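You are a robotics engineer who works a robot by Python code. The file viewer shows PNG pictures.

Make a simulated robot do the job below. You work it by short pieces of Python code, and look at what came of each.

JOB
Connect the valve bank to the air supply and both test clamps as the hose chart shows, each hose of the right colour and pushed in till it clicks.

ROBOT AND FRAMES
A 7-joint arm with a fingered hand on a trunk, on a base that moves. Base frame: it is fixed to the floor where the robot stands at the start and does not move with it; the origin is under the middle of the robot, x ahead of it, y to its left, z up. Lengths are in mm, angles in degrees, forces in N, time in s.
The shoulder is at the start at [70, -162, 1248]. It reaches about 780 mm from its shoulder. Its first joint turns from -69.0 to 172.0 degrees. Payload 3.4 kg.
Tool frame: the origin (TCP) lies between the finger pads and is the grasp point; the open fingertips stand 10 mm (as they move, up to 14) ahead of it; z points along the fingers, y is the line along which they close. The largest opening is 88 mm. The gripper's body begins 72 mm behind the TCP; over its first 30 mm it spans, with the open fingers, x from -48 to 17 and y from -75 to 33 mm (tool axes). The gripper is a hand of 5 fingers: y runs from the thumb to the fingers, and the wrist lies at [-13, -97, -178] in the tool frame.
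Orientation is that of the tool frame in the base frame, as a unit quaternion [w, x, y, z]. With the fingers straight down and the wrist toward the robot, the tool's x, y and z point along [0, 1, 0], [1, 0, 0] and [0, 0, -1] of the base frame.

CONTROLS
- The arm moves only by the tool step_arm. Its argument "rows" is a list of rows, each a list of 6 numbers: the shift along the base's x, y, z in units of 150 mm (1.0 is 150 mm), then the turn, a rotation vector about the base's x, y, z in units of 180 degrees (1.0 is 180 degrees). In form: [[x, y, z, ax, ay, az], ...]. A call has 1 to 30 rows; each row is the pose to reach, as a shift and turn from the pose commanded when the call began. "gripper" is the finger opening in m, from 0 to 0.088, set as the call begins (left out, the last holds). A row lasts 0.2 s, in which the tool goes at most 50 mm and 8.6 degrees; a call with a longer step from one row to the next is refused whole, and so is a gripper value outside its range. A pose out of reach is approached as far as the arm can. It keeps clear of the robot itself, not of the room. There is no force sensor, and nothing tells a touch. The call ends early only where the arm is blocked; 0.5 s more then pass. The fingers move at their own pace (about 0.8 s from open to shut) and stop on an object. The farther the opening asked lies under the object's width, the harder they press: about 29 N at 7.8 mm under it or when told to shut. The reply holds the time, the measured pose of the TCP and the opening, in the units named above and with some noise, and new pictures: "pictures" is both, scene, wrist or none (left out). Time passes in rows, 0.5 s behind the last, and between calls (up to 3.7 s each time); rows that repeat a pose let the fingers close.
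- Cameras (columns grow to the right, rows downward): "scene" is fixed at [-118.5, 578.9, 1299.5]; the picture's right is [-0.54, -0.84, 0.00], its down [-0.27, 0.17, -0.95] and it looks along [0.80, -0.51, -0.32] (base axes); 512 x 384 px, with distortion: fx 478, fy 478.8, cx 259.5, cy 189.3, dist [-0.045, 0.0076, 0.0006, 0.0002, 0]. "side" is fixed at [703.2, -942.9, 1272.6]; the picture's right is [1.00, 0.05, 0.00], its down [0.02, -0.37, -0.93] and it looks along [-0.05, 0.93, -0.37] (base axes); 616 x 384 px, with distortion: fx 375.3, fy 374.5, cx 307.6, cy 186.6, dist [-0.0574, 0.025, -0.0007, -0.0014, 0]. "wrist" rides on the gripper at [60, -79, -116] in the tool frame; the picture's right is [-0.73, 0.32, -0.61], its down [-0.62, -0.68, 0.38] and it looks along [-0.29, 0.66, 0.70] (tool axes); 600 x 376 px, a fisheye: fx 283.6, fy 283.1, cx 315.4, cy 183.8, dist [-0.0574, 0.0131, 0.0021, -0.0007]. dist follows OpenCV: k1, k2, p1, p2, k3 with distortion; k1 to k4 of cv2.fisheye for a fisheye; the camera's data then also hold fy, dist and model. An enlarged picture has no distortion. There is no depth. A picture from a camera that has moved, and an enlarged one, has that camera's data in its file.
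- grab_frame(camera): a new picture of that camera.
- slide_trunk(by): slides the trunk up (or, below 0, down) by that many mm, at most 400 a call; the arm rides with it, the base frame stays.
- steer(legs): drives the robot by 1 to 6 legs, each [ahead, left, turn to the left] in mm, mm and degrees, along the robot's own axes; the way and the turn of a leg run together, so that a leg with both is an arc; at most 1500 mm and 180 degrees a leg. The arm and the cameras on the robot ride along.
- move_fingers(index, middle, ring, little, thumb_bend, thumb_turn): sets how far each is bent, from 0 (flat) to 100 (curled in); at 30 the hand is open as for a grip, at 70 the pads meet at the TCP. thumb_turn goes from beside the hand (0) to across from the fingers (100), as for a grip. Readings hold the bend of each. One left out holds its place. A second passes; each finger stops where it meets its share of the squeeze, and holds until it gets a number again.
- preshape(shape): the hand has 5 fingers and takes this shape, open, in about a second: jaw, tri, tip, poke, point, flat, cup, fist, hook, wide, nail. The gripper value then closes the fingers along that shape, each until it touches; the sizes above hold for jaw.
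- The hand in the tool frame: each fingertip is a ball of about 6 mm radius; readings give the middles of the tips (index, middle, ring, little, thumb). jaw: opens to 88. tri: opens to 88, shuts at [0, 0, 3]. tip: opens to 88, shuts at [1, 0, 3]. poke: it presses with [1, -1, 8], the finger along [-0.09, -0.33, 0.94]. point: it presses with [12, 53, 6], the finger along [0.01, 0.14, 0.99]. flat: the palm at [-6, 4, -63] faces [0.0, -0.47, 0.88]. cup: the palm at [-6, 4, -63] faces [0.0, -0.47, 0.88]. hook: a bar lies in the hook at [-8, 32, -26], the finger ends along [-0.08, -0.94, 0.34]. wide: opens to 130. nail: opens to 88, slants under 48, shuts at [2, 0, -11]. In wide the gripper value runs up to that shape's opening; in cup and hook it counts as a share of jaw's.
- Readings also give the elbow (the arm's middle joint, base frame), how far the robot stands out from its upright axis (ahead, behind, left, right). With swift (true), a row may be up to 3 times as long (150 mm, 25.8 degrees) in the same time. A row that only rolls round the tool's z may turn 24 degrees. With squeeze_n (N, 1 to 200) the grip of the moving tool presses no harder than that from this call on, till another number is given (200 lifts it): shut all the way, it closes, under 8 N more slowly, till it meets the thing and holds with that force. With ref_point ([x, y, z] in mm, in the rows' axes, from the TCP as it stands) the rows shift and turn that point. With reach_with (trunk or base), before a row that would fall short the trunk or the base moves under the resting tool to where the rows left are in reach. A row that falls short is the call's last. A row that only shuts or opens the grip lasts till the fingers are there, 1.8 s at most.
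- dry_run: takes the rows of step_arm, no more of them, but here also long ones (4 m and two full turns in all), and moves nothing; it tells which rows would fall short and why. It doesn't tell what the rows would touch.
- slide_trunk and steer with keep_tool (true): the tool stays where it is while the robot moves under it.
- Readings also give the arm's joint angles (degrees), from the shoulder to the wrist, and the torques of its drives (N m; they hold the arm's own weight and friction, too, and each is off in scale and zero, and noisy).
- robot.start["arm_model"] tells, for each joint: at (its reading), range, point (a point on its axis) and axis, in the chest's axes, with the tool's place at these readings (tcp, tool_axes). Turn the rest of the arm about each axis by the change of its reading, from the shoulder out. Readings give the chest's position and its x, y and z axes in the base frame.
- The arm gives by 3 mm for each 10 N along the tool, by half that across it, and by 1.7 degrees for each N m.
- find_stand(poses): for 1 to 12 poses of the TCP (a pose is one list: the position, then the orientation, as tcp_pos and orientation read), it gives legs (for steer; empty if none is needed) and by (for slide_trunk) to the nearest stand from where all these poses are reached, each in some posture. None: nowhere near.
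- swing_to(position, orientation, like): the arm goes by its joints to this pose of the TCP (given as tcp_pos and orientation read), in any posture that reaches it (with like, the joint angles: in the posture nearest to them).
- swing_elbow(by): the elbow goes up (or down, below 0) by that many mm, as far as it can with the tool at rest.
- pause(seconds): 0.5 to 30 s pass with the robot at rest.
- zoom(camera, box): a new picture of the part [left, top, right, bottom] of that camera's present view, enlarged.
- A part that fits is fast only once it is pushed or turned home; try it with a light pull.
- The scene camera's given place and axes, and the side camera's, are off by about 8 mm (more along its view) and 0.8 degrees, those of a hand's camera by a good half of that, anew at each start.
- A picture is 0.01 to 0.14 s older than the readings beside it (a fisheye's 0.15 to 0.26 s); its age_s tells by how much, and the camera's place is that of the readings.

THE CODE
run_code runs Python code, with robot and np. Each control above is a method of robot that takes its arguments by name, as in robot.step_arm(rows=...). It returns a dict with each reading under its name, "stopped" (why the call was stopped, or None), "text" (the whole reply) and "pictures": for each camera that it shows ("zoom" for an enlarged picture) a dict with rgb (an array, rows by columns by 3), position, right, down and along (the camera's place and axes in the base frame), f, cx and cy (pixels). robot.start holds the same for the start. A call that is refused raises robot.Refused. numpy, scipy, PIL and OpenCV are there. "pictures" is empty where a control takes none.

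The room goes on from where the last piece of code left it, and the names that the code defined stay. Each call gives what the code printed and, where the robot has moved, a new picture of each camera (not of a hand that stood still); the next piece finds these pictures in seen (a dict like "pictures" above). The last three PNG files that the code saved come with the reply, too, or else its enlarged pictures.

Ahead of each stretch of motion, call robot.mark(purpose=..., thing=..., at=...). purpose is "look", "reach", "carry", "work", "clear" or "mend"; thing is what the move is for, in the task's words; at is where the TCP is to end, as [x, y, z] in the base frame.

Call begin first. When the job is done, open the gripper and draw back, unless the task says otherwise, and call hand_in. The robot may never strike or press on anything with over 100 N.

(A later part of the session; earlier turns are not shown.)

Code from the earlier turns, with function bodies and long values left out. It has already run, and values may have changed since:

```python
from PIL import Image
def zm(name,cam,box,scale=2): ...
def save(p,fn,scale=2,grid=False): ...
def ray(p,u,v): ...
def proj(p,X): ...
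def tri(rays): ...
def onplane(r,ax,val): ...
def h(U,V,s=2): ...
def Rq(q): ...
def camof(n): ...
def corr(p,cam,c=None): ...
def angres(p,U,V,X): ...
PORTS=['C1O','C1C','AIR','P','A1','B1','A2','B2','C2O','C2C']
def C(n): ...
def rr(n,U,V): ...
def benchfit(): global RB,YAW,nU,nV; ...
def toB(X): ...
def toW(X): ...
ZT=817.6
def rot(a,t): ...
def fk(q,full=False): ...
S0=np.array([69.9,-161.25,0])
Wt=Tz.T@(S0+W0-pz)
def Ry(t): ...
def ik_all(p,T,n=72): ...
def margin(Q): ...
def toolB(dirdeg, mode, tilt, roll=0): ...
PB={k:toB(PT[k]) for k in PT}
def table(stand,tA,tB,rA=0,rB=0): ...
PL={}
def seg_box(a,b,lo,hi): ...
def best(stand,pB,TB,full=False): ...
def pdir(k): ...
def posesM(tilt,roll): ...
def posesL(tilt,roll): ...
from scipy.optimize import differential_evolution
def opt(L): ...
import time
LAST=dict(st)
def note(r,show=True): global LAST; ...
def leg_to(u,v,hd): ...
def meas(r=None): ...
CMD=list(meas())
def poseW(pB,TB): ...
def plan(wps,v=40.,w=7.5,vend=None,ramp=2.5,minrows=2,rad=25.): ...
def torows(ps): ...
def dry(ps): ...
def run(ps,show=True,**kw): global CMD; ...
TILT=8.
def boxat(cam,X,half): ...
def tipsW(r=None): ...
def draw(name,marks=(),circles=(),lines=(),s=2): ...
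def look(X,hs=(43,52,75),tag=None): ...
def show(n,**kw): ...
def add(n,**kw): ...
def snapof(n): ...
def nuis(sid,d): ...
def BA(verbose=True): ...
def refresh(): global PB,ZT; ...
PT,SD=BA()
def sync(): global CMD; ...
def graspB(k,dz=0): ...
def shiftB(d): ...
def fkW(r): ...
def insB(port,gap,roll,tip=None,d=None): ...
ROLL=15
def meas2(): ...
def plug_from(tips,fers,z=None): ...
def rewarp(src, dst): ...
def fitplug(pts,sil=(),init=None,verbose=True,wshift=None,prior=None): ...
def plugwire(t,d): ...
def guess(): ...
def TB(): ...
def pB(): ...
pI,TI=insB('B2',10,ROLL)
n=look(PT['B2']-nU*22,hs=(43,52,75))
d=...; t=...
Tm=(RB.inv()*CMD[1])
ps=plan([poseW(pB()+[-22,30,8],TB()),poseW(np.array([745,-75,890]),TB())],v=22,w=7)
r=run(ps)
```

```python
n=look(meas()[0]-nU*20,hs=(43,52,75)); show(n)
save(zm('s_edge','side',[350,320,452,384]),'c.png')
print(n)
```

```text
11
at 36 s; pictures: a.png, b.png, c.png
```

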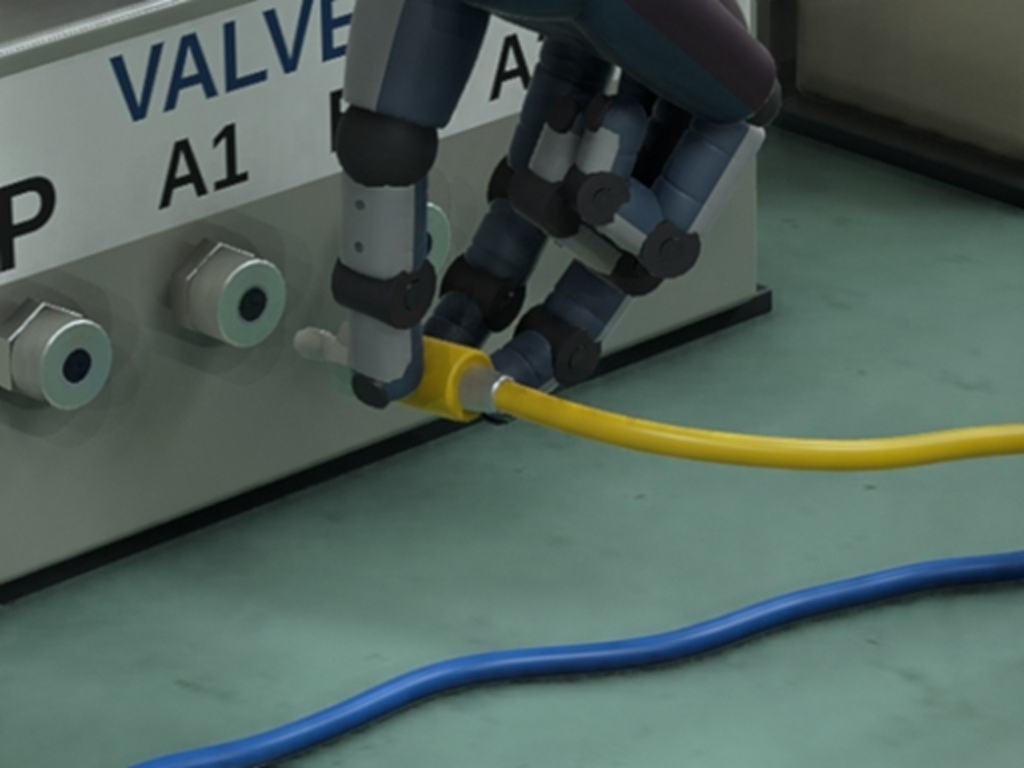

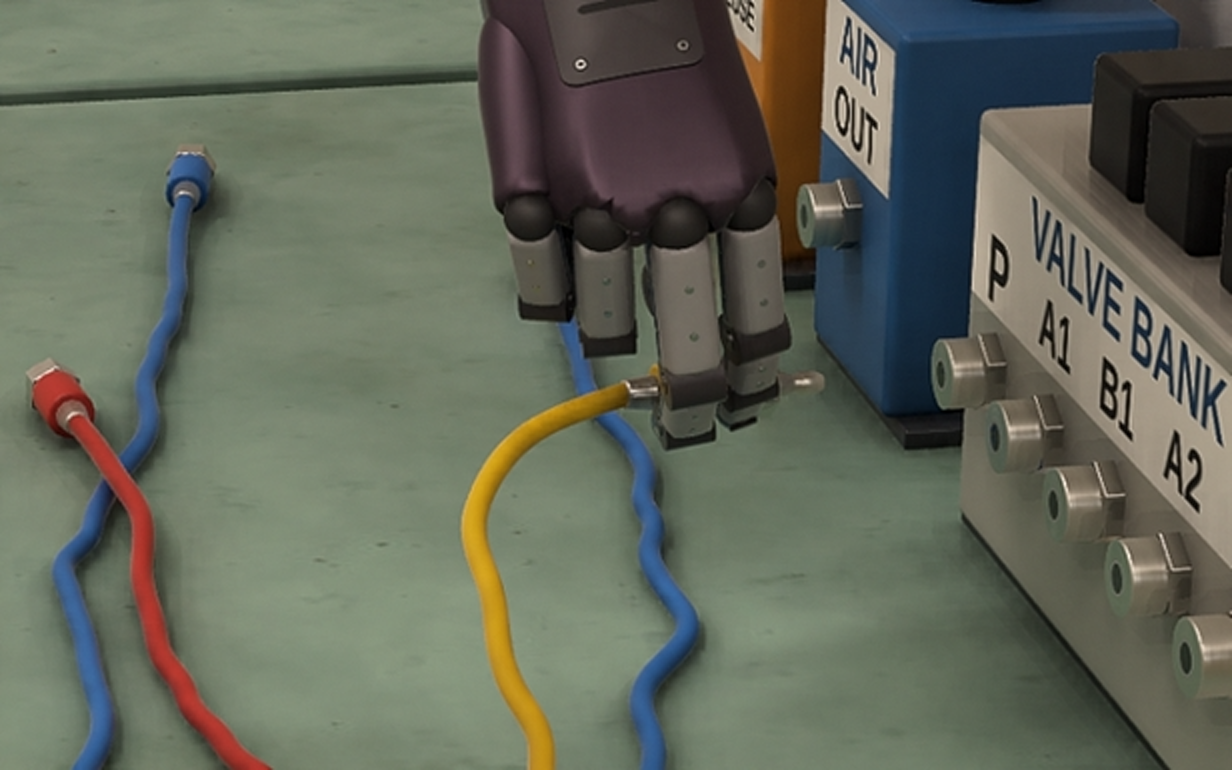

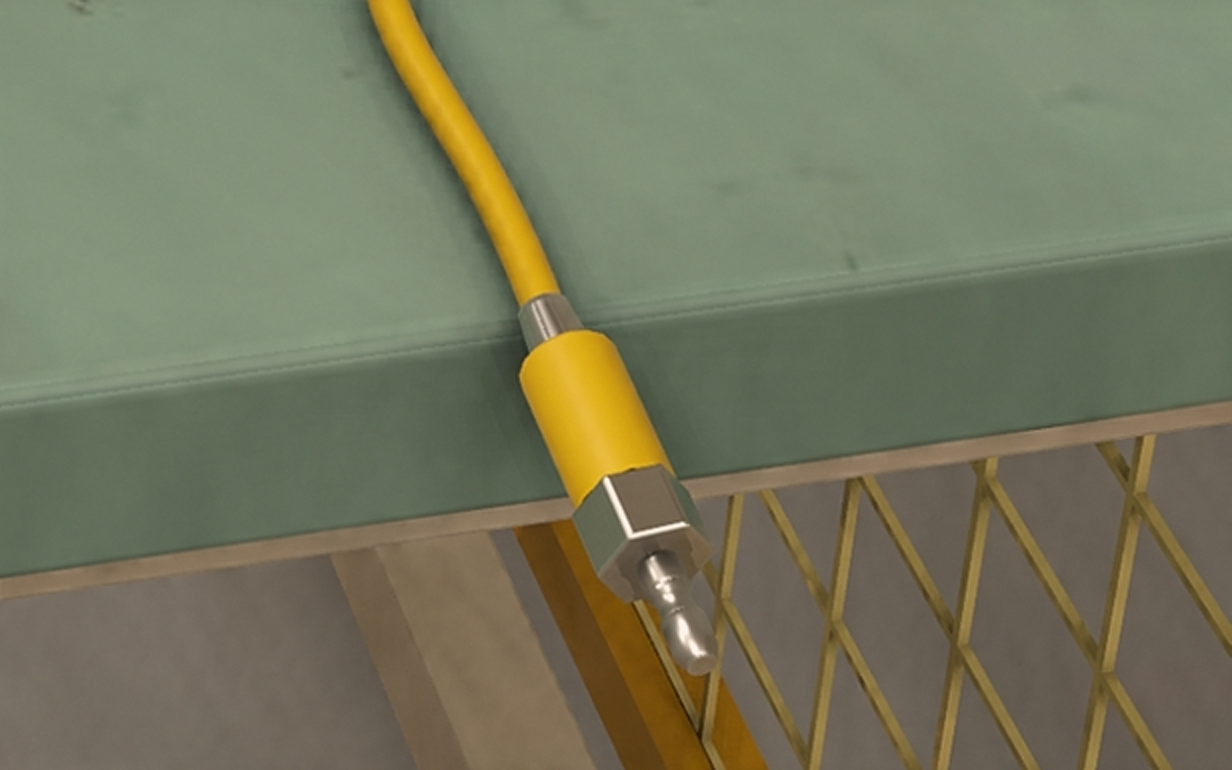

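```python
plug_from([('c_edge',730,272),('s_edge',703,662)],[('c_edge',660,287),('s_edge',541,300)])
ps=plan([poseW(pB()+[-6,27,22],TB())],v=10,w=7,ramp=1)
r=run(ps); print(r['fingertips'])
save(zm('s_edge','side',[350,320,452,384]),'a.png')
save(zm('s_hold','side',[290,150,392,214]),'b.png')
```

```text
tip [ 690.83 -695.55  817.04] fer [ 689.5  -643.52  824.72] len 52.6 dir -88.5 pitch -8.4
t 37.1 stopped None tcpB [738.23 -47.51 910.3 ] w 0.0 q [76.2, 32.6, -127.0, 106.2, -109.5, 74.7, 39.7]
  err pos [-0.77  0.49 -1.7 ] rot [-0.15 -0.18  0.13]
[[8.1, 3.8, 2.3], [-6.8, 4.2, 2.8], [-21.6, -5.7, -48.7], [-30.1, -7.4, -52.6], [-0.2, -5.4, 3.0]]
at 38 s; pictures: scene, wrist, side, a.png, b.png
```

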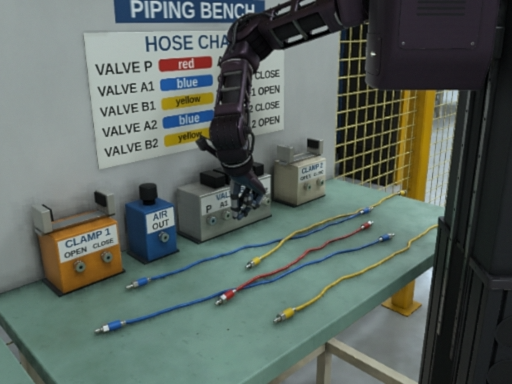

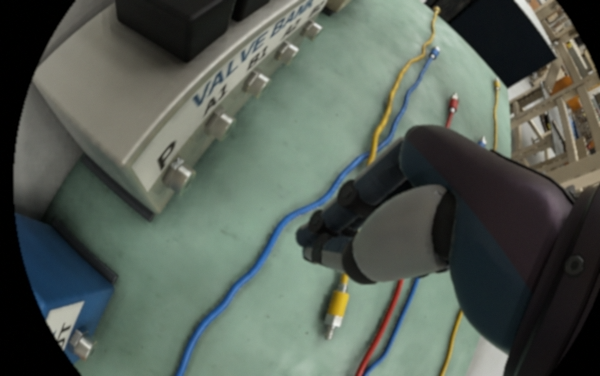

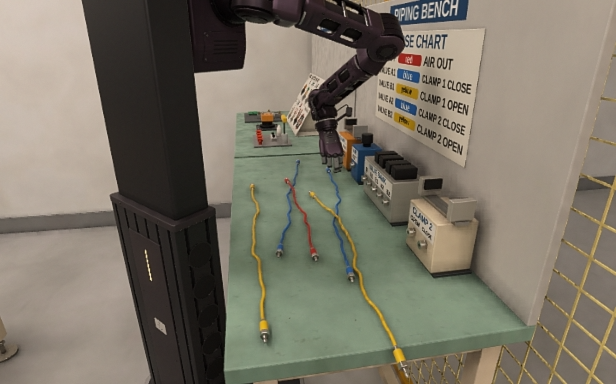

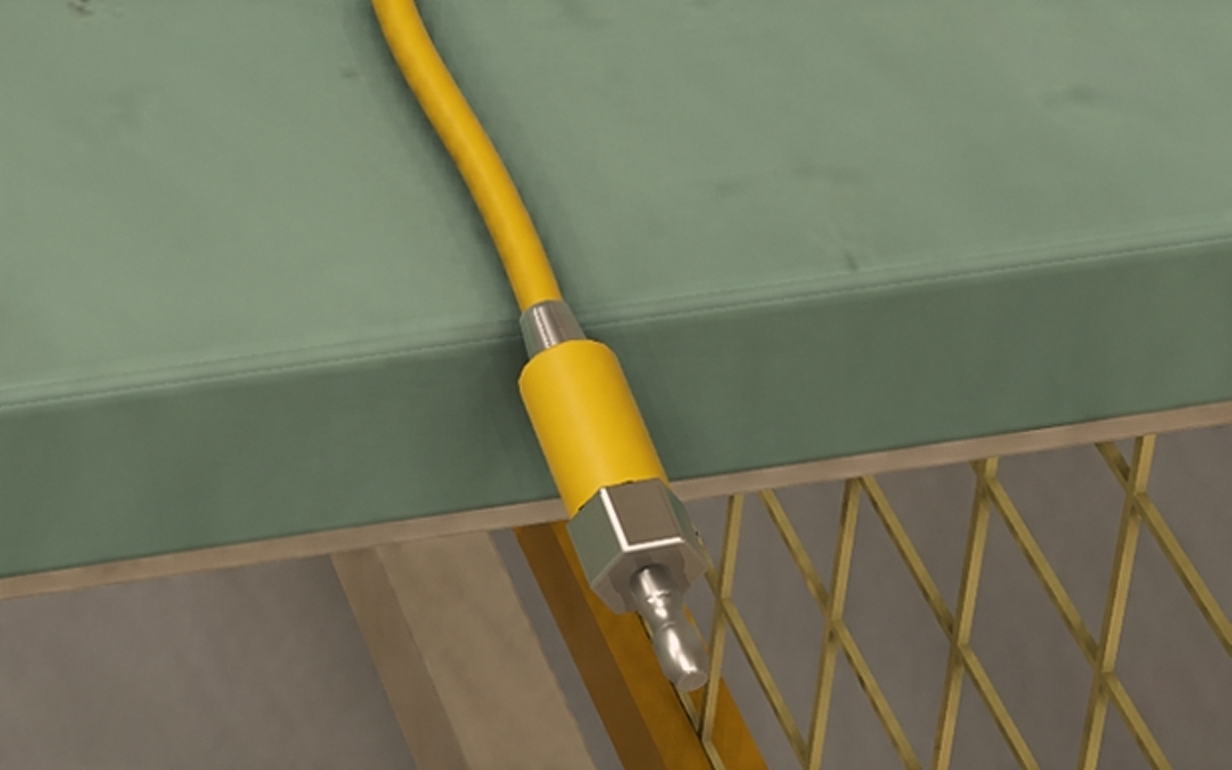

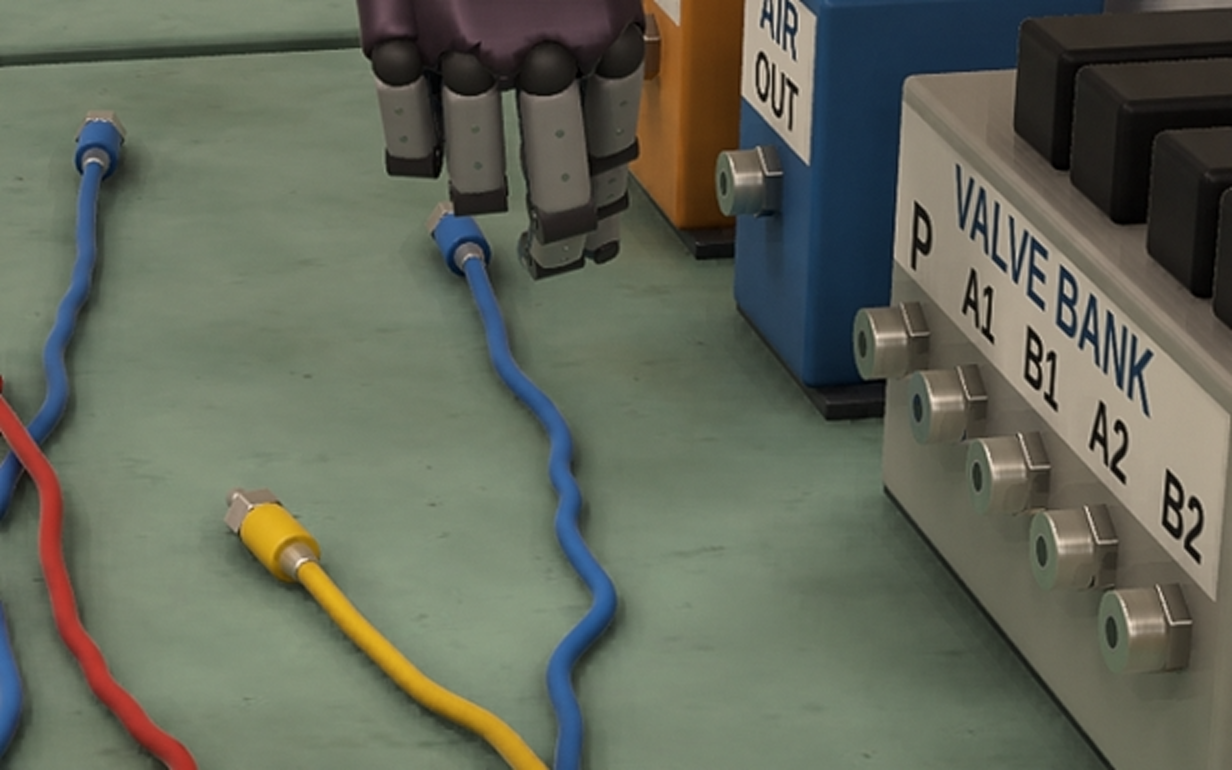

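```python
save(zm('c_edge','scene',[355,165,441,230]),'a.png')
save(zm('c_mid','scene',[225,225,311,290]),'b.png')
def P_(t,deg): d=np.array([np.cos(np.radians(deg)),np.sin(np.radians(deg)),0]); return np.array(t,float),toolB(deg,'A',TILT)
L=[('Y2L',*P_((660,-40,831),105)),('BbL',*P_((762,180,831),85)),('RL',*P_((606,93,831),93)),('BaL',*P_((668,290,831),78)),('Y1L',*P_((500,100,831),89)),
   ('RR',*P_((630,-280,831),-95)),('BbR',*P_((675,-390,831),-96)),('Y2R',*P_((710,-290,831),-85)),('BaR',*P_((540,-330,831),-101)),('Y1R',*P_((489,-573,831),-90))]
L+=[(k,*insB(k,-14,30 if k not in('C2O','C2C') else 15)) for k in PORTS]
opt(L)
opt([x for x in L if x[0] not in ('Y1R','Y1L','C2O','C2C','B2','BaR')])
now=(358,-166,43.1,1353)
for tl in (-10,-5,0,5): print(tl,best(now,[690,-662,826],toolB(-88.5,'B',tl)))
```

```text
[ 368.  -84.   49. 1378.] {'Y2L': 19, 'BbL': 17, 'RL': 18, 'BaL': 10, 'Y1L': 10, 'RR': 48, 'BbR': 41, 'Y2R': 36, 'BaR': 48, 'Y1R': 21, 'C1O': 18, 'C1C': 24, 'AIR': 23, 'P': 24, 'A1': 22, 'B1': 19, 'A2': 19, 'B2': 16, 'C2O': 11, 'C2C': 12}
[ 351.  -98.   54. 1376.] {'Y2L': 16, 'BbL': 17, 'RL': 17, 'BaL': 15, 'RR': 50, 'BbR': 43, 'Y2R': 37, 'C1O': 15, 'C1C': 24, 'AIR': 26, 'P': 28, 'A1': 25, 'B1': 22, 'A2': 21}
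-10 (-99, None)
-5 (-99, None)
0 (np.float64(2.569078449640699), array([-50.11,  35.99,  28.17,  27.57, -19.88,  41.89,  76.17]))
5 (np.float64(15.303479095958124), array([-49.85,  27.41,  49.59,  40.3 , -52.4 ,  35.72,  87.43]))
at 40 s; pictures: a.png, b.png
```

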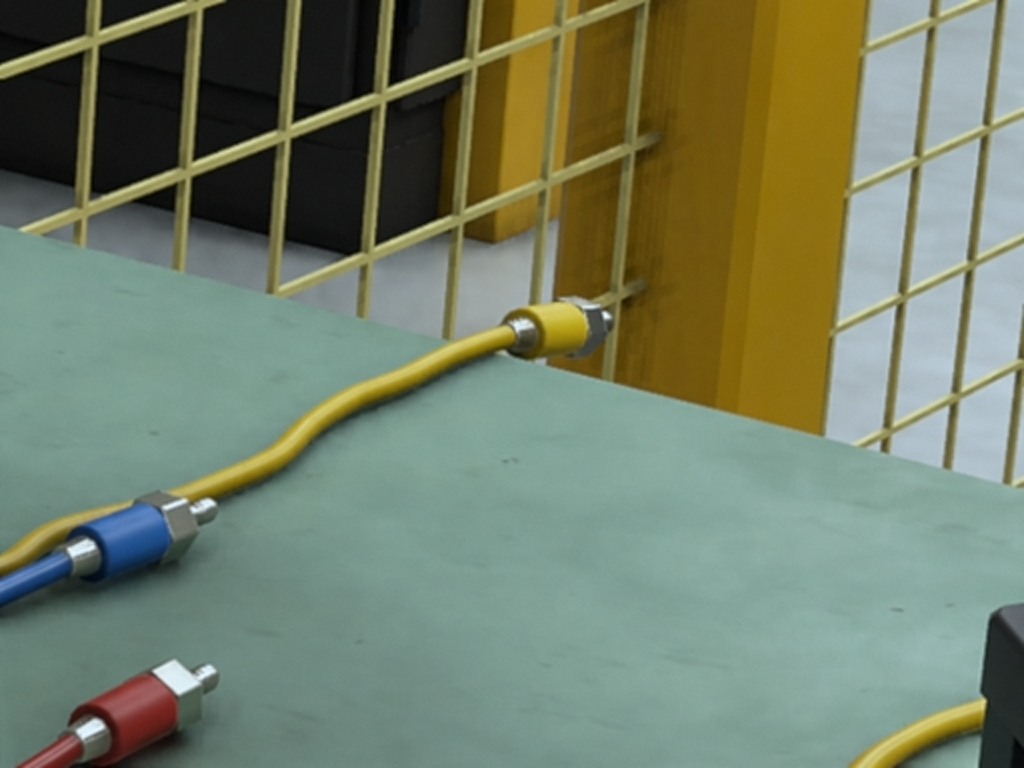

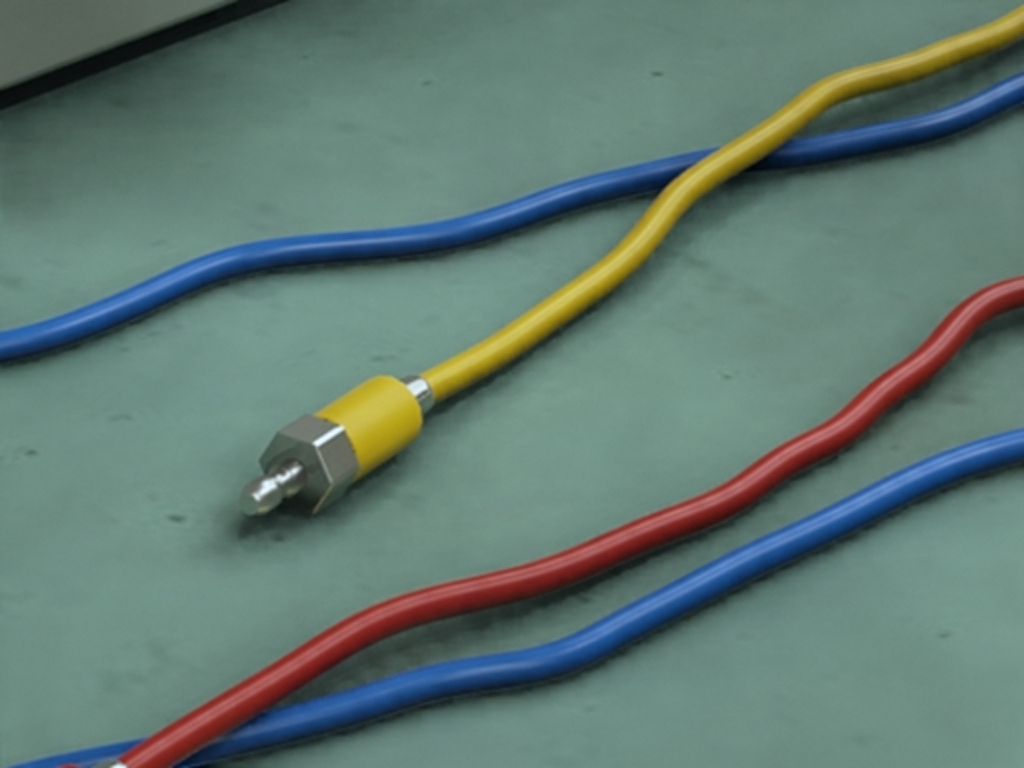

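```python
t,d=plug_from([('c_edge',611,320),('s_edge',690,681)],[('c_edge',513,334),('s_edge',542,307)])
PL['Y2R']=(t,d)
PL['Y2L']=plug_from([('c_mid',249,503)],[('c_mid',428,387),('s_hold',305,567)])
pg=t-32.5*d+[0,0,3.3]; Tg=toolB(pdir('Y2R'),'B',1)
print(pg)
ps=plan([poseW(pg+[0,25,70],Tg),poseW(pg+[0,0,18],Tg)],v=44,w=8)
dry(ps)
Tg2=toolB(pdir('Y2R'),'B',5)
dry(plan([poseW(pg+[0,25,70],Tg2),poseW(pg,Tg2)],v=44,w=8));
dry(plan([poseW(pg+[0,25,70],Tg),poseW(pg,Tg)],v=44,w=8));
```

```text
tip [ 688.88 -696.84  815.95] fer [ 688.7  -645.45  825.37] len 52.3 dir -89.8 pitch -10.4
tip [662.68  -2.83 829.34] fer [671.76 -54.94 830.05] len 52.9 dir 99.9 pitch -0.8
[ 688.77 -664.87  825.11]
dry 18 would fall short: row 8, 9, 10, 11, 12, 13, 14, 15, 16, 17, 18 (row 8: joint 3, 5, 6 at its end (1 is at the shoulder); short by 41.0 mm and 7.0 degrees; another posture of the arm reaches the last pose; with reach_with the robot looks for a place from which the rows are in reach)
fingertips at the last pose, as now bent (base frame): [[815.0, -492.0, 840.0], [820.0, -505.0, 840.0], [816.0, -520.0, 893.0], [817.0, -529.0, 899.0], [813.0, -501.0, 840.0]]
dry 18 would fall short: row 8, 9, 10, 11, 12, 13, 14, 15, 16, 17, 18 (row 8: joint 3, 5, 6 at its end (1 is at the shoulder); short by 41.0 mm and 7.0 degrees; another posture of the arm reaches the last pose; with reach_with the robot looks for a place from which the rows are in reach)
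fingertips at the last pose, as now bent (base frame): [[815.0, -492.0, 822.0], [820.0, -506.0, 823.0], [815.0, -516.0, 877.0], [816.0, -525.0, 882.0], [813.0, -501.0, 822.0]]
dry 18 would fall short: row 7, 8, 9, 10, 11, 12, 13, 14, 15, 16, 17, 18 (row 7: joint 3, 5, 6 at its end (1 is at the shoulder); short by 6.0 mm and 1.0 degrees; another posture of the arm reaches the last pose; with reach_with the robot looks for a place from which the rows are in reach)
fingertips at the last pose, as now bent (base frame): [[816.0, -492.0, 822.0], [820.0, -505.0, 822.0], [816.0, -520.0, 875.0], [817.0, -529.0, 881.0], [813.0, -501.0, 822.0]]
at 43 s; pictures: scene, wrist, side
```

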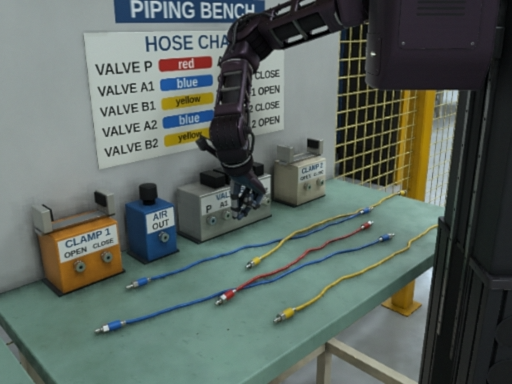

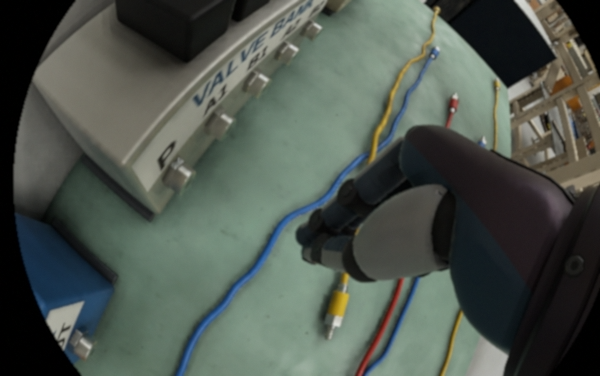

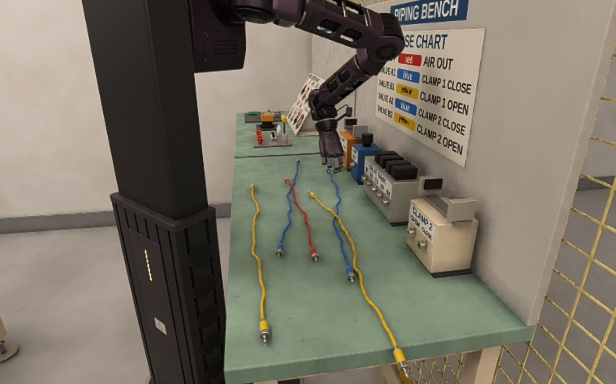

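```python
def sols(stand,pB_,TB_,n=72):
    u,v,hd,zs=stand; Rh=rot(np.array([0,0,1.]),np.radians(hd))
    p=Rh.T@(np.array(pB_)-[u,v,zs]);T=Rh.T@TB_
    Q,El=ik_all(p,T,n)
    if len(Q)==0: return []
    m=margin(Q).min(1); W=np.tile(p+T@Wt,(len(Q),1))
    dd=seg_box(El,W,np.array([-100,-100,-145.]),np.array([150,100,80.]))
    d=W[0]-S0; d/=np.linalg.norm(d); up=np.array([0,0,1.])-d[2]*d; up/=np.linalg.norm(up); rt=np.cross(d,up)
    sw=np.degrees(np.arctan2((El-S0)@rt,(El-S0)@up))
    Eb=El@Rh.T+[u,v,zs]
    return [(sw[i],m[i],dd[i],Q[i],Eb[i]) for i in range(len(Q)) if m[i]>0 and dd[i]>50]
def summ(name,stand,p,T):
    S=sols(stand,p,T); out=[]
    for sg in (1,-1):
        s=sorted([x for x in S if np.sign(x[3][5])==sg],key=lambda x:x[0]%360 if x[0]<-90 else x[0])
        if s:
            b=max(s,key=lambda x:x[1]); out.append(f"q6{'+' if sg>0 else '-'} sw {round(s[0][0])}..{round(s[-1][0])} (n{len(s)}) best {b[0]:.0f} m{b[1]:.0f} q={np.round(b[3]).astype(int).tolist()}")
    print(name,' | '.join(out))
summ('now',now,pB(),TB())
for zs in (1353,1280,1220):
    s=(358,-166,43.1,zs)
    summ(f'recB {zs}',s,pg,Tg); summ(f'recA {zs}',s,pg,toolB(-90,'A',-2))
    summ(f'setA {zs}',s,[770,-605,832],toolB(-75,'A',8))
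print()
for k,p,T in L: summ(k,(360,-90,50,1370),p,T)
```

```text
now q6+ sw 46..71 (n6) best 56 m11 q=[83, 29, -136, 107, -105, 67, 42] | q6- sw 46..71 (n6) best 56 m11 q=[83, 29, -136, 107, 75, -67, -138]
recB 1353 q6+ sw -88..-93 (n87) best -88 m5 q=[-21, 50, -141, 30, 141, 67, 57] | q6- sw -88..-93 (n89) best -88 m5 q=[-21, 50, -141, 30, -39, -67, -123]
recA 1353 
setA 1353 
recB 1280 q6+ sw -80..170 (n41) best 125 m21 q=[-43, 18, 88, 60, -101, 60, 113] | q6- sw -80..170 (n41) best 125 m21 q=[-43, 18, 88, 60, 79, -60, -67]
recA 1280 
setA 1280 q6+ sw -86..-91 (n25) best 4 m25 q=[26, 84, -113, 56, -49, 56, -19] | q6- sw -86..-91 (n25) best -101 m14 q=[41, 44, 133, 56, -105, -67, 109]
recB 1220 q6+ sw -64..151 (n22) best 121 m16 q=[-50, 16, 88, 72, -100, 63, 124] | q6- sw -64..151 (n20) best 121 m16 q=[-50, 16, 88, 72, 80, -63, -56]
recA 1220 q6+ sw -36..-16 (n8) best -31 m17 q=[4, 86, -123, 48, 2, 64, -53]
setA 1220 q6+ sw -86..-91 (n38) best -1 m28 q=[-36, 98, -54, 69, -44, 53, -19] | q6- sw -86..-91 (n29) best -91 m17 q=[57, 47, 128, 69, -114, -64, 101]

Y2L q6+ sw 75..175 (n26) best 125 m17 q=[-31, 34, -31, 112, 147, 57, -82] | q6- sw 75..-160 (n31) best 140 m29 q=[-37, 23, -19, 112, -32, -50, 84]
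BbL q6+ sw 47..-143 (n25) best -173 m17 q=[6, -6, -9, 76, 141, 63, -101] | q6- sw 47..-143 (n35) best -173 m17 q=[6, -6, -9, 76, -39, -63, 79]
RL q6+ sw 177..-128 (n12) best -153 m17 q=[-23, -4, -23, 100, 132, 64, -96] | q6- sw 177..-128 (n12) best -153 m17 q=[-23, -4, -23, 100, -48, -64, 84]
BaL q6+ sw 55..-160 (n22) best 70 m12 q=[57, -11, -130, 42, -127, 69, -29] | q6- sw 55..-160 (n30) best 70 m12 q=[57, -11, -130, 42, 53, -69, 151]
Y1L q6+ sw -145..-115 (n7) best -130 m11 q=[-28, -12, -34, 93, 115, 69, -80] | q6- sw -145..-115 (n7) best -130 m11 q=[-28, -12, -34, 93, -65, -69, 100]
RR q6+ sw -7..-97 (n25) best 13 m47 q=[6, 74, -89, 94, -75, 34, 50] | q6- sw -7..-97 (n25) best 18 m43 q=[-6, 74, -74, 94, 101, -37, -129]
BbR q6+ sw -24..-104 (n29) best -4 m43 q=[0, 75, -93, 73, -39, 38, 7] | q6- sw 1..-104 (n24) best 41 m16 q=[-49, 59, -9, 73, 95, -63, -156]
Y2R q6+ sw -88..-93 (n24) best 17 m36 q=[30, 73, -111, 82, -63, 42, 31] | q6- sw -88..-93 (n24) best 32 m28 q=[0, 73, -69, 82, 103, -52, -144]
BaR q6+ sw -40..-130 (n29) best -20 m46 q=[-8, 72, -92, 98, -76, 15, 51] | q6- sw -40..-130 (n28) best -15 m46 q=[-19, 72, -78, 98, 98, -19, -126]
Y1R q6+ sw -89..-94 (n65) best -74 m25 q=[-23, 54, -120, 50, 42, 34, -70] | q6- sw -89..-94 (n57) best -74 m25 q=[-23, 54, -120, 50, -138, -34, 110]
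C1O q6+ sw -41..-126 (n28) best 59 m18 q=[69, 7, -127, 43, -83, 56, 6] | q6- sw -41..-126 (n8) best -141 m3 q=[40, -19, 29, 43, -43, -78, 142]
C1C q6+ sw 40..110 (n15) best 65 m24 q=[70, 20, -121, 65, -100, 57, 19] | q6- sw 40..105 (n14) best 55 m12 q=[74, 18, -131, 65, 88, -51, -160]
AIR q6+ sw -45..100 (n14) best 65 m23 q=[66, 44, -118, 94, -120, 58, 32] | q6- sw -45..100 (n14) best 65 m23 q=[66, 44, -118, 94, 60, -58, -148]
P q6+ sw -76..99 (n18) best 54 m27 q=[59, 64, -119, 108, -135, 54, 33] | q6- sw -76..84 (n15) best 54 m25 q=[59, 64, -119, 108, 45, -54, -147]
A1 q6+ sw -89..-94 (n23) best 51 m24 q=[47, 71, -109, 110, -140, 53, 29] | q6- sw -89..-94 (n19) best 46 m25 q=[57, 70, -122, 110, 40, -50, -147]
B1 q6+ sw -88..-93 (n29) best 57 m22 q=[-6, 75, -51, 111, -142, 56, 14] | q6- sw -88..-93 (n28) best 37 m23 q=[56, 75, -124, 111, 36, -46, -148]
A2 q6+ sw 24..-91 (n28) best 59 m21 q=[-39, 70, -15, 110, -143, 55, 3] | q6- sw -86..-91 (n28) best 29 m21 q=[53, 81, -126, 110, 31, -40, -148]
B2 q6+ sw -75..-105 (n29) best 35 m18 q=[-46, 80, -22, 108, -146, 41, 14] | q6- sw -90..-95 (n31) best 20 m24 q=[46, 85, -123, 108, 27, -34, -148]
C2O q6+ sw -2..-92 (n26) best -137 m12 q=[28, 11, 120, 95, 151, 66, -160] | q6- sw -2..-92 (n44) best -2 m23 q=[17, 88, -109, 95, 24, -28, -149]
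C2C q6+ sw -9..-99 (n27) best 96 m14 q=[-51, 27, 45, 86, -150, 64, -71] | q6- sw -14..-99 (n45) best -14 m27 q=[20, 87, -120, 86, 9, -18, -132]
at 43 s; pictures: none, as the robot has not moved
```

```python
def bestH(stand,pB_,TB_):
    u,v,hd,zs=stand; Rh=rot(np.array([0,0,1.]),np.radians(hd))
    p=Rh.T@(np.array(pB_)-[u,v,zs]);T=Rh.T@TB_
    Q,El=ik_all(p,T,48)
    if len(Q)==0: return -40-(np.linalg.norm(p+T@Wt-S0)-570)/5,None
    m=margin(Q).min(1); ok=(Q[:,5]>0)&(Q[:,2]<-30)&(Q[:,4]<60)&(El[:,2]+zs>ZT+250)
    Eb=El@Rh.T+[u,v,zs]; m=np.minimum(m,(850-Eb[:,0])/2)
    W=np.tile(p+T@Wt,(len(Q),1))
    dd=seg_box(El,W,np.array([-100,-100,-145.]),np.array([150,100,80.]))
    m=np.minimum(m,(dd-55)/2); m[~ok]=-60
    i=np.argmax(m); return m[i],Q[i]
def optH(L,zfree=False,seed=1):
    def one(s,p,T):
        if zfree: return max((bestH((s[0],s[1],s[2],z),p,T)[0],z) for z in (1200,1320,1440))
        return bestH(s,p,T)[0],s[3]
    def f(s):
        if min(np.hypot(s[0]-472,s[1]-362),np.hypot(s[0]-482,s[1]+602))<315: return 200
        return -min(one(s,p,T)[0] for k,p,T in L)
    r=differential_evolution(f,[(150,365),(-300,250),(-30,60),(1150,1450)],popsize=5,maxiter=12 if zfree else 20,seed=seed,polish=False)
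    print(np.round(r.x),{k:(round(one(r.x,p,T)[0]),round(one(r.x,p,T)[1])) if zfree else round(one(r.x,p,T)[0]) for k,p,T in L})
t0=time.time()
optH(L); optH(L,True)
G1=[x for x in L if x[0] in('Y2L','BbL','RL','BaL','C1O','C1C','AIR')]; optH(G1)
G1b=[x for x in L if x[0] in('BaL','Y1L','A2','B2')]; optH(G1b)
G2=[x for x in L if x[0] in('RR','BbR','Y2R','BaR','Y1R','P','A1','B1','C2C','C2O')]; optH(G2)
print(time.time()-t0)
```

```text
[ 235.  -92.   42. 1152.] {'Y2L': -2, 'BbL': 15, 'RL': 1, 'BaL': 12, 'Y1L': 2, 'RR': 29, 'BbR': 22, 'Y2R': 5, 'BaR': 21, 'Y1R': 40, 'C1O': 0, 'C1C': 12, 'AIR': 12, 'P': 7, 'A1': 4, 'B1': 2, 'A2': 12, 'B2': 32, 'C2O': 32, 'C2C': 33}
[ 214.  -12.   30. 1410.] {'Y2L': (-2, 1200), 'BbL': (20, 1320), 'RL': (0, 1200), 'BaL': (16, 1320), 'Y1L': (-2, 1440), 'RR': (16, 1320), 'BbR': (-1, 1200), 'Y2R': (6, 1320), 'BaR': (29, 1200), 'Y1R': (28, 1200), 'C1O': (-1, 1200), 'C1C': (16, 1200), 'AIR': (24, 1320), 'P': (28, 1320), 'A1': (27, 1320), 'B1': (31, 1320), 'A2': (31, 1320), 'B2': (35, 1320), 'C2O': (34, 1320), 'C2C': (24, 1200)}
[ 169.  229.    0. 1156.] {'Y2L': 26, 'BbL': 28, 'RL': 10, 'BaL': 17, 'C1O': 9, 'C1C': 15, 'AIR': 17}
[ 194. -109.   31. 1151.] {'BaL': 7, 'Y1L': 7, 'A2': 11, 'B2': 9}
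[ 297. -196.   58. 1408.] {'RR': 42, 'BbR': 34, 'Y2R': 31, 'BaR': 55, 'Y1R': 34, 'P': 31, 'A1': 34, 'B1': 37, 'C2O': 32, 'C2C': 32}
31.328325033187866
at 43 s; pictures: none, as the robot has not moved
```

```python
robot.mark(purpose='mend',thing='overhanging plug of the yellow hose',at=[float(x) for x in toW(pg)])
r=note(robot.slide_trunk(by=-135,keep_tool=True)); print(r['text'])
print(toB(meas2()[0]-CMD[0]))
Tg=toolB(pdir('Y2R'),'A',2); pg=t-33.3*d+[0,0,3.3]+0.6*Tg[:,1]
ps=plan([poseW(pg+[0,25,70],Tg),poseW(pg+[0,0,20],Tg)],v=44,w=8)
dry(ps); dry(plan([poseW(pg+[0,25,70],Tg),poseW(pg,Tg)],v=44,w=8));
```

```text
t 46.2 stopped None tcpB [739.59 -49.24 911.9 ] w 0.0 q [93.7, 37.2, -126.8, 121.9, -97.8, 81.0, 41.4]
time_s: 46.2
tcp_pos: [732.5, 113.4, 911.9]
orientation: [-0.137, 0.984, 0.101, 0.055]
width: 0.0
shape: tri
bend: [70.0, 71.0, 98.0, 99.0, 70.0, 100.0]
fingertips: [[7.0, 1.5, 2.3], [-7.9, 2.1, 2.9], [-20.9, -5.3, -50.0], [-29.3, -5.6, -55.0], [0.3, -4.7, 3.2]]
joint angles: [93.7, 37.2, -126.8, 121.9, -97.8, 81.0, 41.4]
joint torques: [11.43, -0.57, 4.64, 0.92, 0.09, 0.17, 0.01]
elbow: [846.1, -1.3, 1246.8]
out of reach, approached as far as the arm can: row 1
trunk travel left (down, up): [-732.0, 208.0]
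robot x, y, heading: [385.2, -84.2, 55.7]
stands out: [445.0, 261.0, 261.0, 405.0]
chest position: [387.6, -84.4, 1247.6]
chest axes: [[0.5673, 0.8235, -0.0007], [-0.8235, 0.5673, 0.0015], [0.0017, -0.0003, 1.0]]
[ 0.21 -1.31 -0.32]
dry 18 would fall short: row 7, 8, 9, 10, 11, 12, 13, 14, 15, 16, 17, 18 (row 7: joint 3, 6 at its end (1 is at the shoulder); short by 30.0 mm and 5.0 degrees; another posture of the arm reaches the last pose; with reach_with the robot looks for a place from which the rows are in reach)
fingertips at the last pose, as now bent (base frame): [[817.0, -506.0, 843.0], [813.0, -493.0, 842.0], [816.0, -476.0, 895.0], [815.0, -466.0, 899.0], [820.0, -498.0, 843.0]]
dry 18 would fall short: row 7, 8, 9, 10, 11, 12, 13, 14, 15, 16, 17, 18 (row 7: joint 3, 6 at its end (1 is at the shoulder); short by 34.0 mm and 5.0 degrees; another posture of the arm reaches the last pose; with reach_with the robot looks for a place from which the rows are in reach)
fingertips at the last pose, as now bent (base frame): [[817.0, -506.0, 823.0], [813.0, -493.0, 822.0], [816.0, -476.0, 875.0], [815.0, -466.0, 879.0], [820.0, -498.0, 823.0]]
at 47 s; pictures: scene, wrist, side
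```

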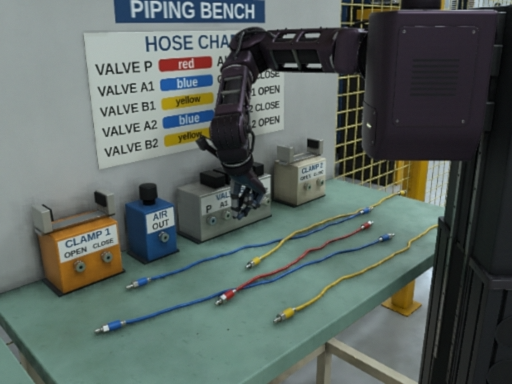

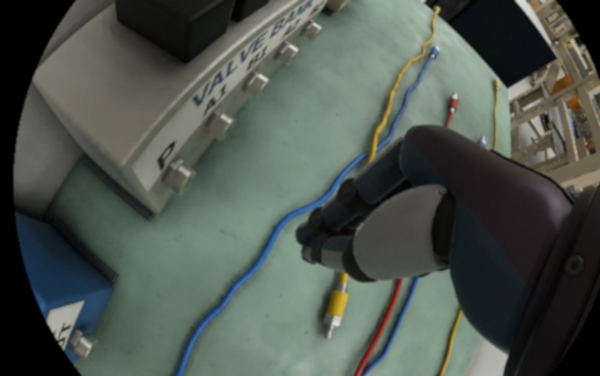

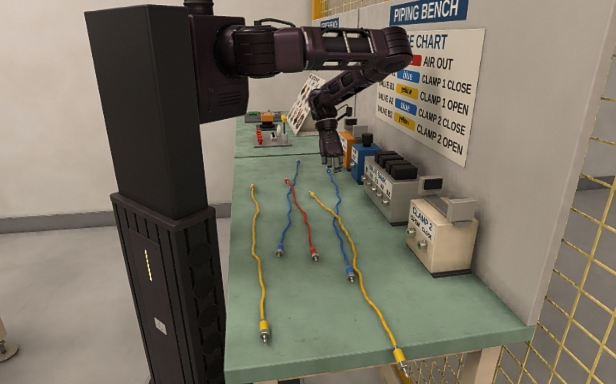

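```python
def standnow():
    c=toB(np.array(LAST['chest position'])); return (c[0],c[1],LAST['robot x, y, heading'][2]-YAW,c[2])
def pathcheck(ps,stand=None,q=None,verbose=True,step=22):
    stand=stand or standnow(); u,v,hd,zs=stand; Rh=rot(np.array([0,0,1.]),np.radians(hd))
    Qp=np.array([LAST['joint angles'] if q is None else q],float); Vp=np.array([99.]); hist=[]
    for i,(p,r_) in enumerate(ps):
        pc=Rh.T@(toB(p)-[u,v,zs]);T=Rh.T@(RB.inv()*r_).as_matrix()
        Q,El=ik_all(pc,T,90)
        if len(Q)==0:
            if verbose: print('row',i+1,'out of reach')
            return -99,None
        m=margin(Q).min(1); Eb=El@Rh.T+[u,v,zs]; m=np.minimum(m,(865-Eb[:,0])/2)
        m=np.minimum(m,(seg_box(El,np.tile(pc+T@Wt,(len(Q),1)),np.array([-100,-100,-145.]),np.array([150,100,80.]))-50)/2)
        k=m>-25; Q=Q[k];m=m[k]+max(0,6-2*i);Eb=Eb[k]
        if len(Q)==0: return -99,None
        D=np.abs(Q[:,None]-Qp[None]).max(2); Vv=np.where(D<step,Vp[None]-0.002*D,-999); j=Vv.argmax(1); V=np.minimum(Vv.max(1),m)+0.003*m
        hist.append((Q,j,m,Eb)); Qp,Vp=Q,V
    j=Vp.argmax(); val=Vp[j]; out=[]
    for Q,jj,m,Eb in hist[::-1]: out.append((Q[j],m[j],Eb[j])); j=jj[j]
    out=out[::-1]
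    if verbose:
        print('path margin',round(val,1))
        if verbose>1:
            for i,(q_,m_,e_) in enumerate(out): print(i+1,np.round(q_),round(m_),np.round(e_))
    return val,out
pathcheck(ps,verbose=2);
for wp in ([700,-250,880,-20,35],[740,-300,880,-10,35],[650,-300,880,-30,30],[720,-350,875,-45,20],[720,-400,875,-20,30],[600,-300,880,-45,20],[680,-200,870,-60,10]):
    q_=plan([poseW(wp[:3],toolB(wp[3],'A',8,wp[4])),poseW(pg+[0,25,50],Tg),poseW(pg+[0,0,20],Tg)],v=40,w=8,rad=60)
    print(wp,len(q_),pathcheck(q_,verbose=0)[0],robot.dry_run(rows=torows(q_))['text'][:150].split('\n')[0])
```

```text
path margin -6.6
1 [ 100.   34. -136.  123.  -95.   72.   43.] 15 [ 823. -169. 1274.]
2 [ 102.   37. -140.  126.  -95.   70.   46.] 11 [ 826. -186. 1278.]
3 [  99.   47. -137.  130.  -99.   75.   49.] 8 [ 831. -239. 1261.]
4 [ 100.   56. -140.  134. -101.   75.   50.] 6 [ 827. -285. 1257.]
5 [  97.   67. -139.  136. -103.   79.   49.] 2 [ 812. -345. 1244.]
6 [  95.   79. -137.  137. -105.   82.   45.] -1 [ 784. -402. 1234.]
7 [ 110.   91. -151.  137. -106.   85.   40.] -4 [ 744. -451. 1227.]
8 [  96.  102. -136.  135. -106.   88.   34.] -7 [ 699. -490. 1222.]
9 [  81.  108. -123.  131. -104.   83.   29.] -2 [ 673. -508. 1244.]
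10 [  65.  111. -114.  127. -100.   75.   25.] 6 [ 662. -512. 1274.]
11 [  46.  113. -105.  120.  -92.   64.   19.] 17 [ 669. -503. 1308.]
12 [  31.  113. -100.  113.  -81.   53.   10.] 28 [ 684. -489. 1328.]
13 [ 16. 112. -97. 104. -64.  46.  -3.] 35 [ 704. -473. 1332.]
14 [  8. 109. -98.  93. -46.  45. -18.] 36 [ 716. -467. 1321.]
15 [  -0.  104. -100.   80.  -27.   49.  -32.] 32 [ 727. -464. 1297.]
16 [-20.  95. -91.  65. -10.  54. -43.] 27 [ 733. -464. 1248.]
17 [-35.  90. -76.  56. -10.  57. -44.] 24 [ 724. -470. 1220.]
18 [-46.  87. -62.  53. -13.  58. -42.] 20 [ 717. -475. 1211.]
[700, -250, 880, -20, 35] 19 -2.716990751151466 would fall short: row 5, 6, 7, 8, 9, 10 (row 5: joint 4 at its end (1 is at the shoulder); short by 15.0 mm and 2.0 degrees; another posture of the ar
[740, -300, 880, -10, 35] 20 -998.3260187957775 would fall short: row 19, 20 (row 19: joint 3, 6 at its end (1 is at the shoulder); short by 4.0 mm and 0.0 degrees; another posture of the arm reache
[650, -300, 880, -30, 30] 19 -7.8723712702231 would fall short: row 5, 6, 7, 8, 9, 10, 11, 12, 13, 14, 19 (row 5: joint 4 at its end (1 is at the shoulder); short by 20.0 mm and 2.0 degrees; anoth
[720, -350, 875, -45, 20] 19 1.5275150127683226 would fall short: row 19 (row 19: joint 3, 6 at its end (1 is at the shoulder); short by 10.0 mm and 0.0 degrees; another posture of the arm reaches t
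[720, -400, 875, -20, 30] 21 0.7324306072560294 would fall short: row 20, 21 (row 20: joint 3, 6 at its end (1 is at the shoulder); short by 4.0 mm and 0.0 degrees; another posture of the arm reache
[600, -300, 880, -45, 20] 20 -9.332456884814187 would fall short: row 6, 7, 8, 9, 10, 11, 12, 13, 14, 15, 19, 20 (row 6: joint 4 at its end (1 is at the shoulder); short by 39.0 mm and 6.0 degrees; 
[680, -200, 870, -60, 10] 22 10.266899311945668 would fall short: row 22 (row 22: joint 3, 6 at its end (1 is at the shoulder); short by 10.0 mm and 0.0 degrees; another posture of the arm reaches t
at 50 s; pictures: scene, wrist, side
```

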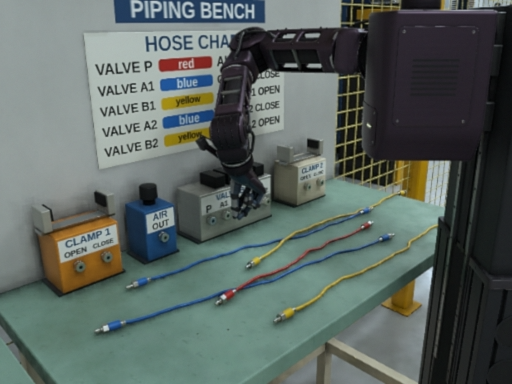

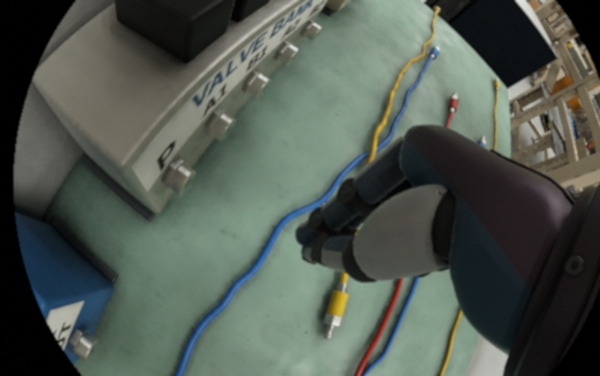

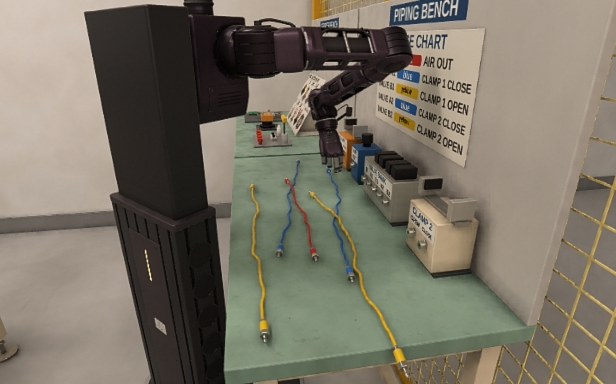

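```python
CMD[0]=CMD[0]+toW(np.array([0.2,-0.7,-0.3]))
ps=plan([poseW([690,-190,875],toolB(-62,'A',8,8)),poseW(pg+[0,0,66],Tg)],v=42,w=8,rad=60)
pathcheck(ps); dd=dry(ps)
if 'every row' in dd['text']:
    r=run(ps,gripper=0.030)
    z0=LAST['chest position'][2]
    r=note(robot.slide_trunk(by=-46)); CMD[0]=CMD[0]+[0,0,-46]; print(r['chest position'],z0,toB(meas2()[0]-CMD[0]),r['fingertips'])
    n=look(meas()[0]+[0,0,-12],hs=(43,60,85)); tw=tipsW()
    show(n,circles=[(tw[0],5.7),(tw[1],5.7),(tw[4],6.6)],marks=[toW(t)]); print(n,toB(tw))
```

```text
path margin 7.2
dry 22 every row is in reach
fingertips at the last pose, as now bent (base frame): [[816.0, -506.0, 889.0], [812.0, -492.0, 889.0], [816.0, -475.0, 941.0], [815.0, -466.0, 946.0], [820.0, -498.0, 889.0]]
t 57.0 stopped None tcpB [ 686.16 -663.7   892.3 ] w 31.1 q [68.0, 111.1, -140.1, 64.1, -56.9, 69.8, -22.9]
  err pos [-2.    0.39  1.05] rot [ 0.12 -0.02  0.52]
t 58.0 stopped None tcpB [ 685.58 -663.98  847.8 ] w 31.1 q [66.2, 110.1, -140.5, 64.0, -54.7, 68.6, -23.6]
[386.4, -86.7, 1202.6] 1246.2 [-2.89 -0.67  1.96] [[6.0, 20.3, 2.3], [-6.7, 21.4, 2.5], [-21.7, -6.2, -46.3], [-30.4, -7.2, -52.3], [-0.5, -21.7, 2.4]]
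12 [[ 665.36 -670.31  845.73]
 [ 664.1  -657.64  845.1 ]
 [ 691.55 -640.64  893.33]
 [ 692.44 -631.73  899.03]
 [ 707.27 -663.29  845.36]]
at 58 s; pictures: scene, wrist, side, a.png, b.png, c.png
```

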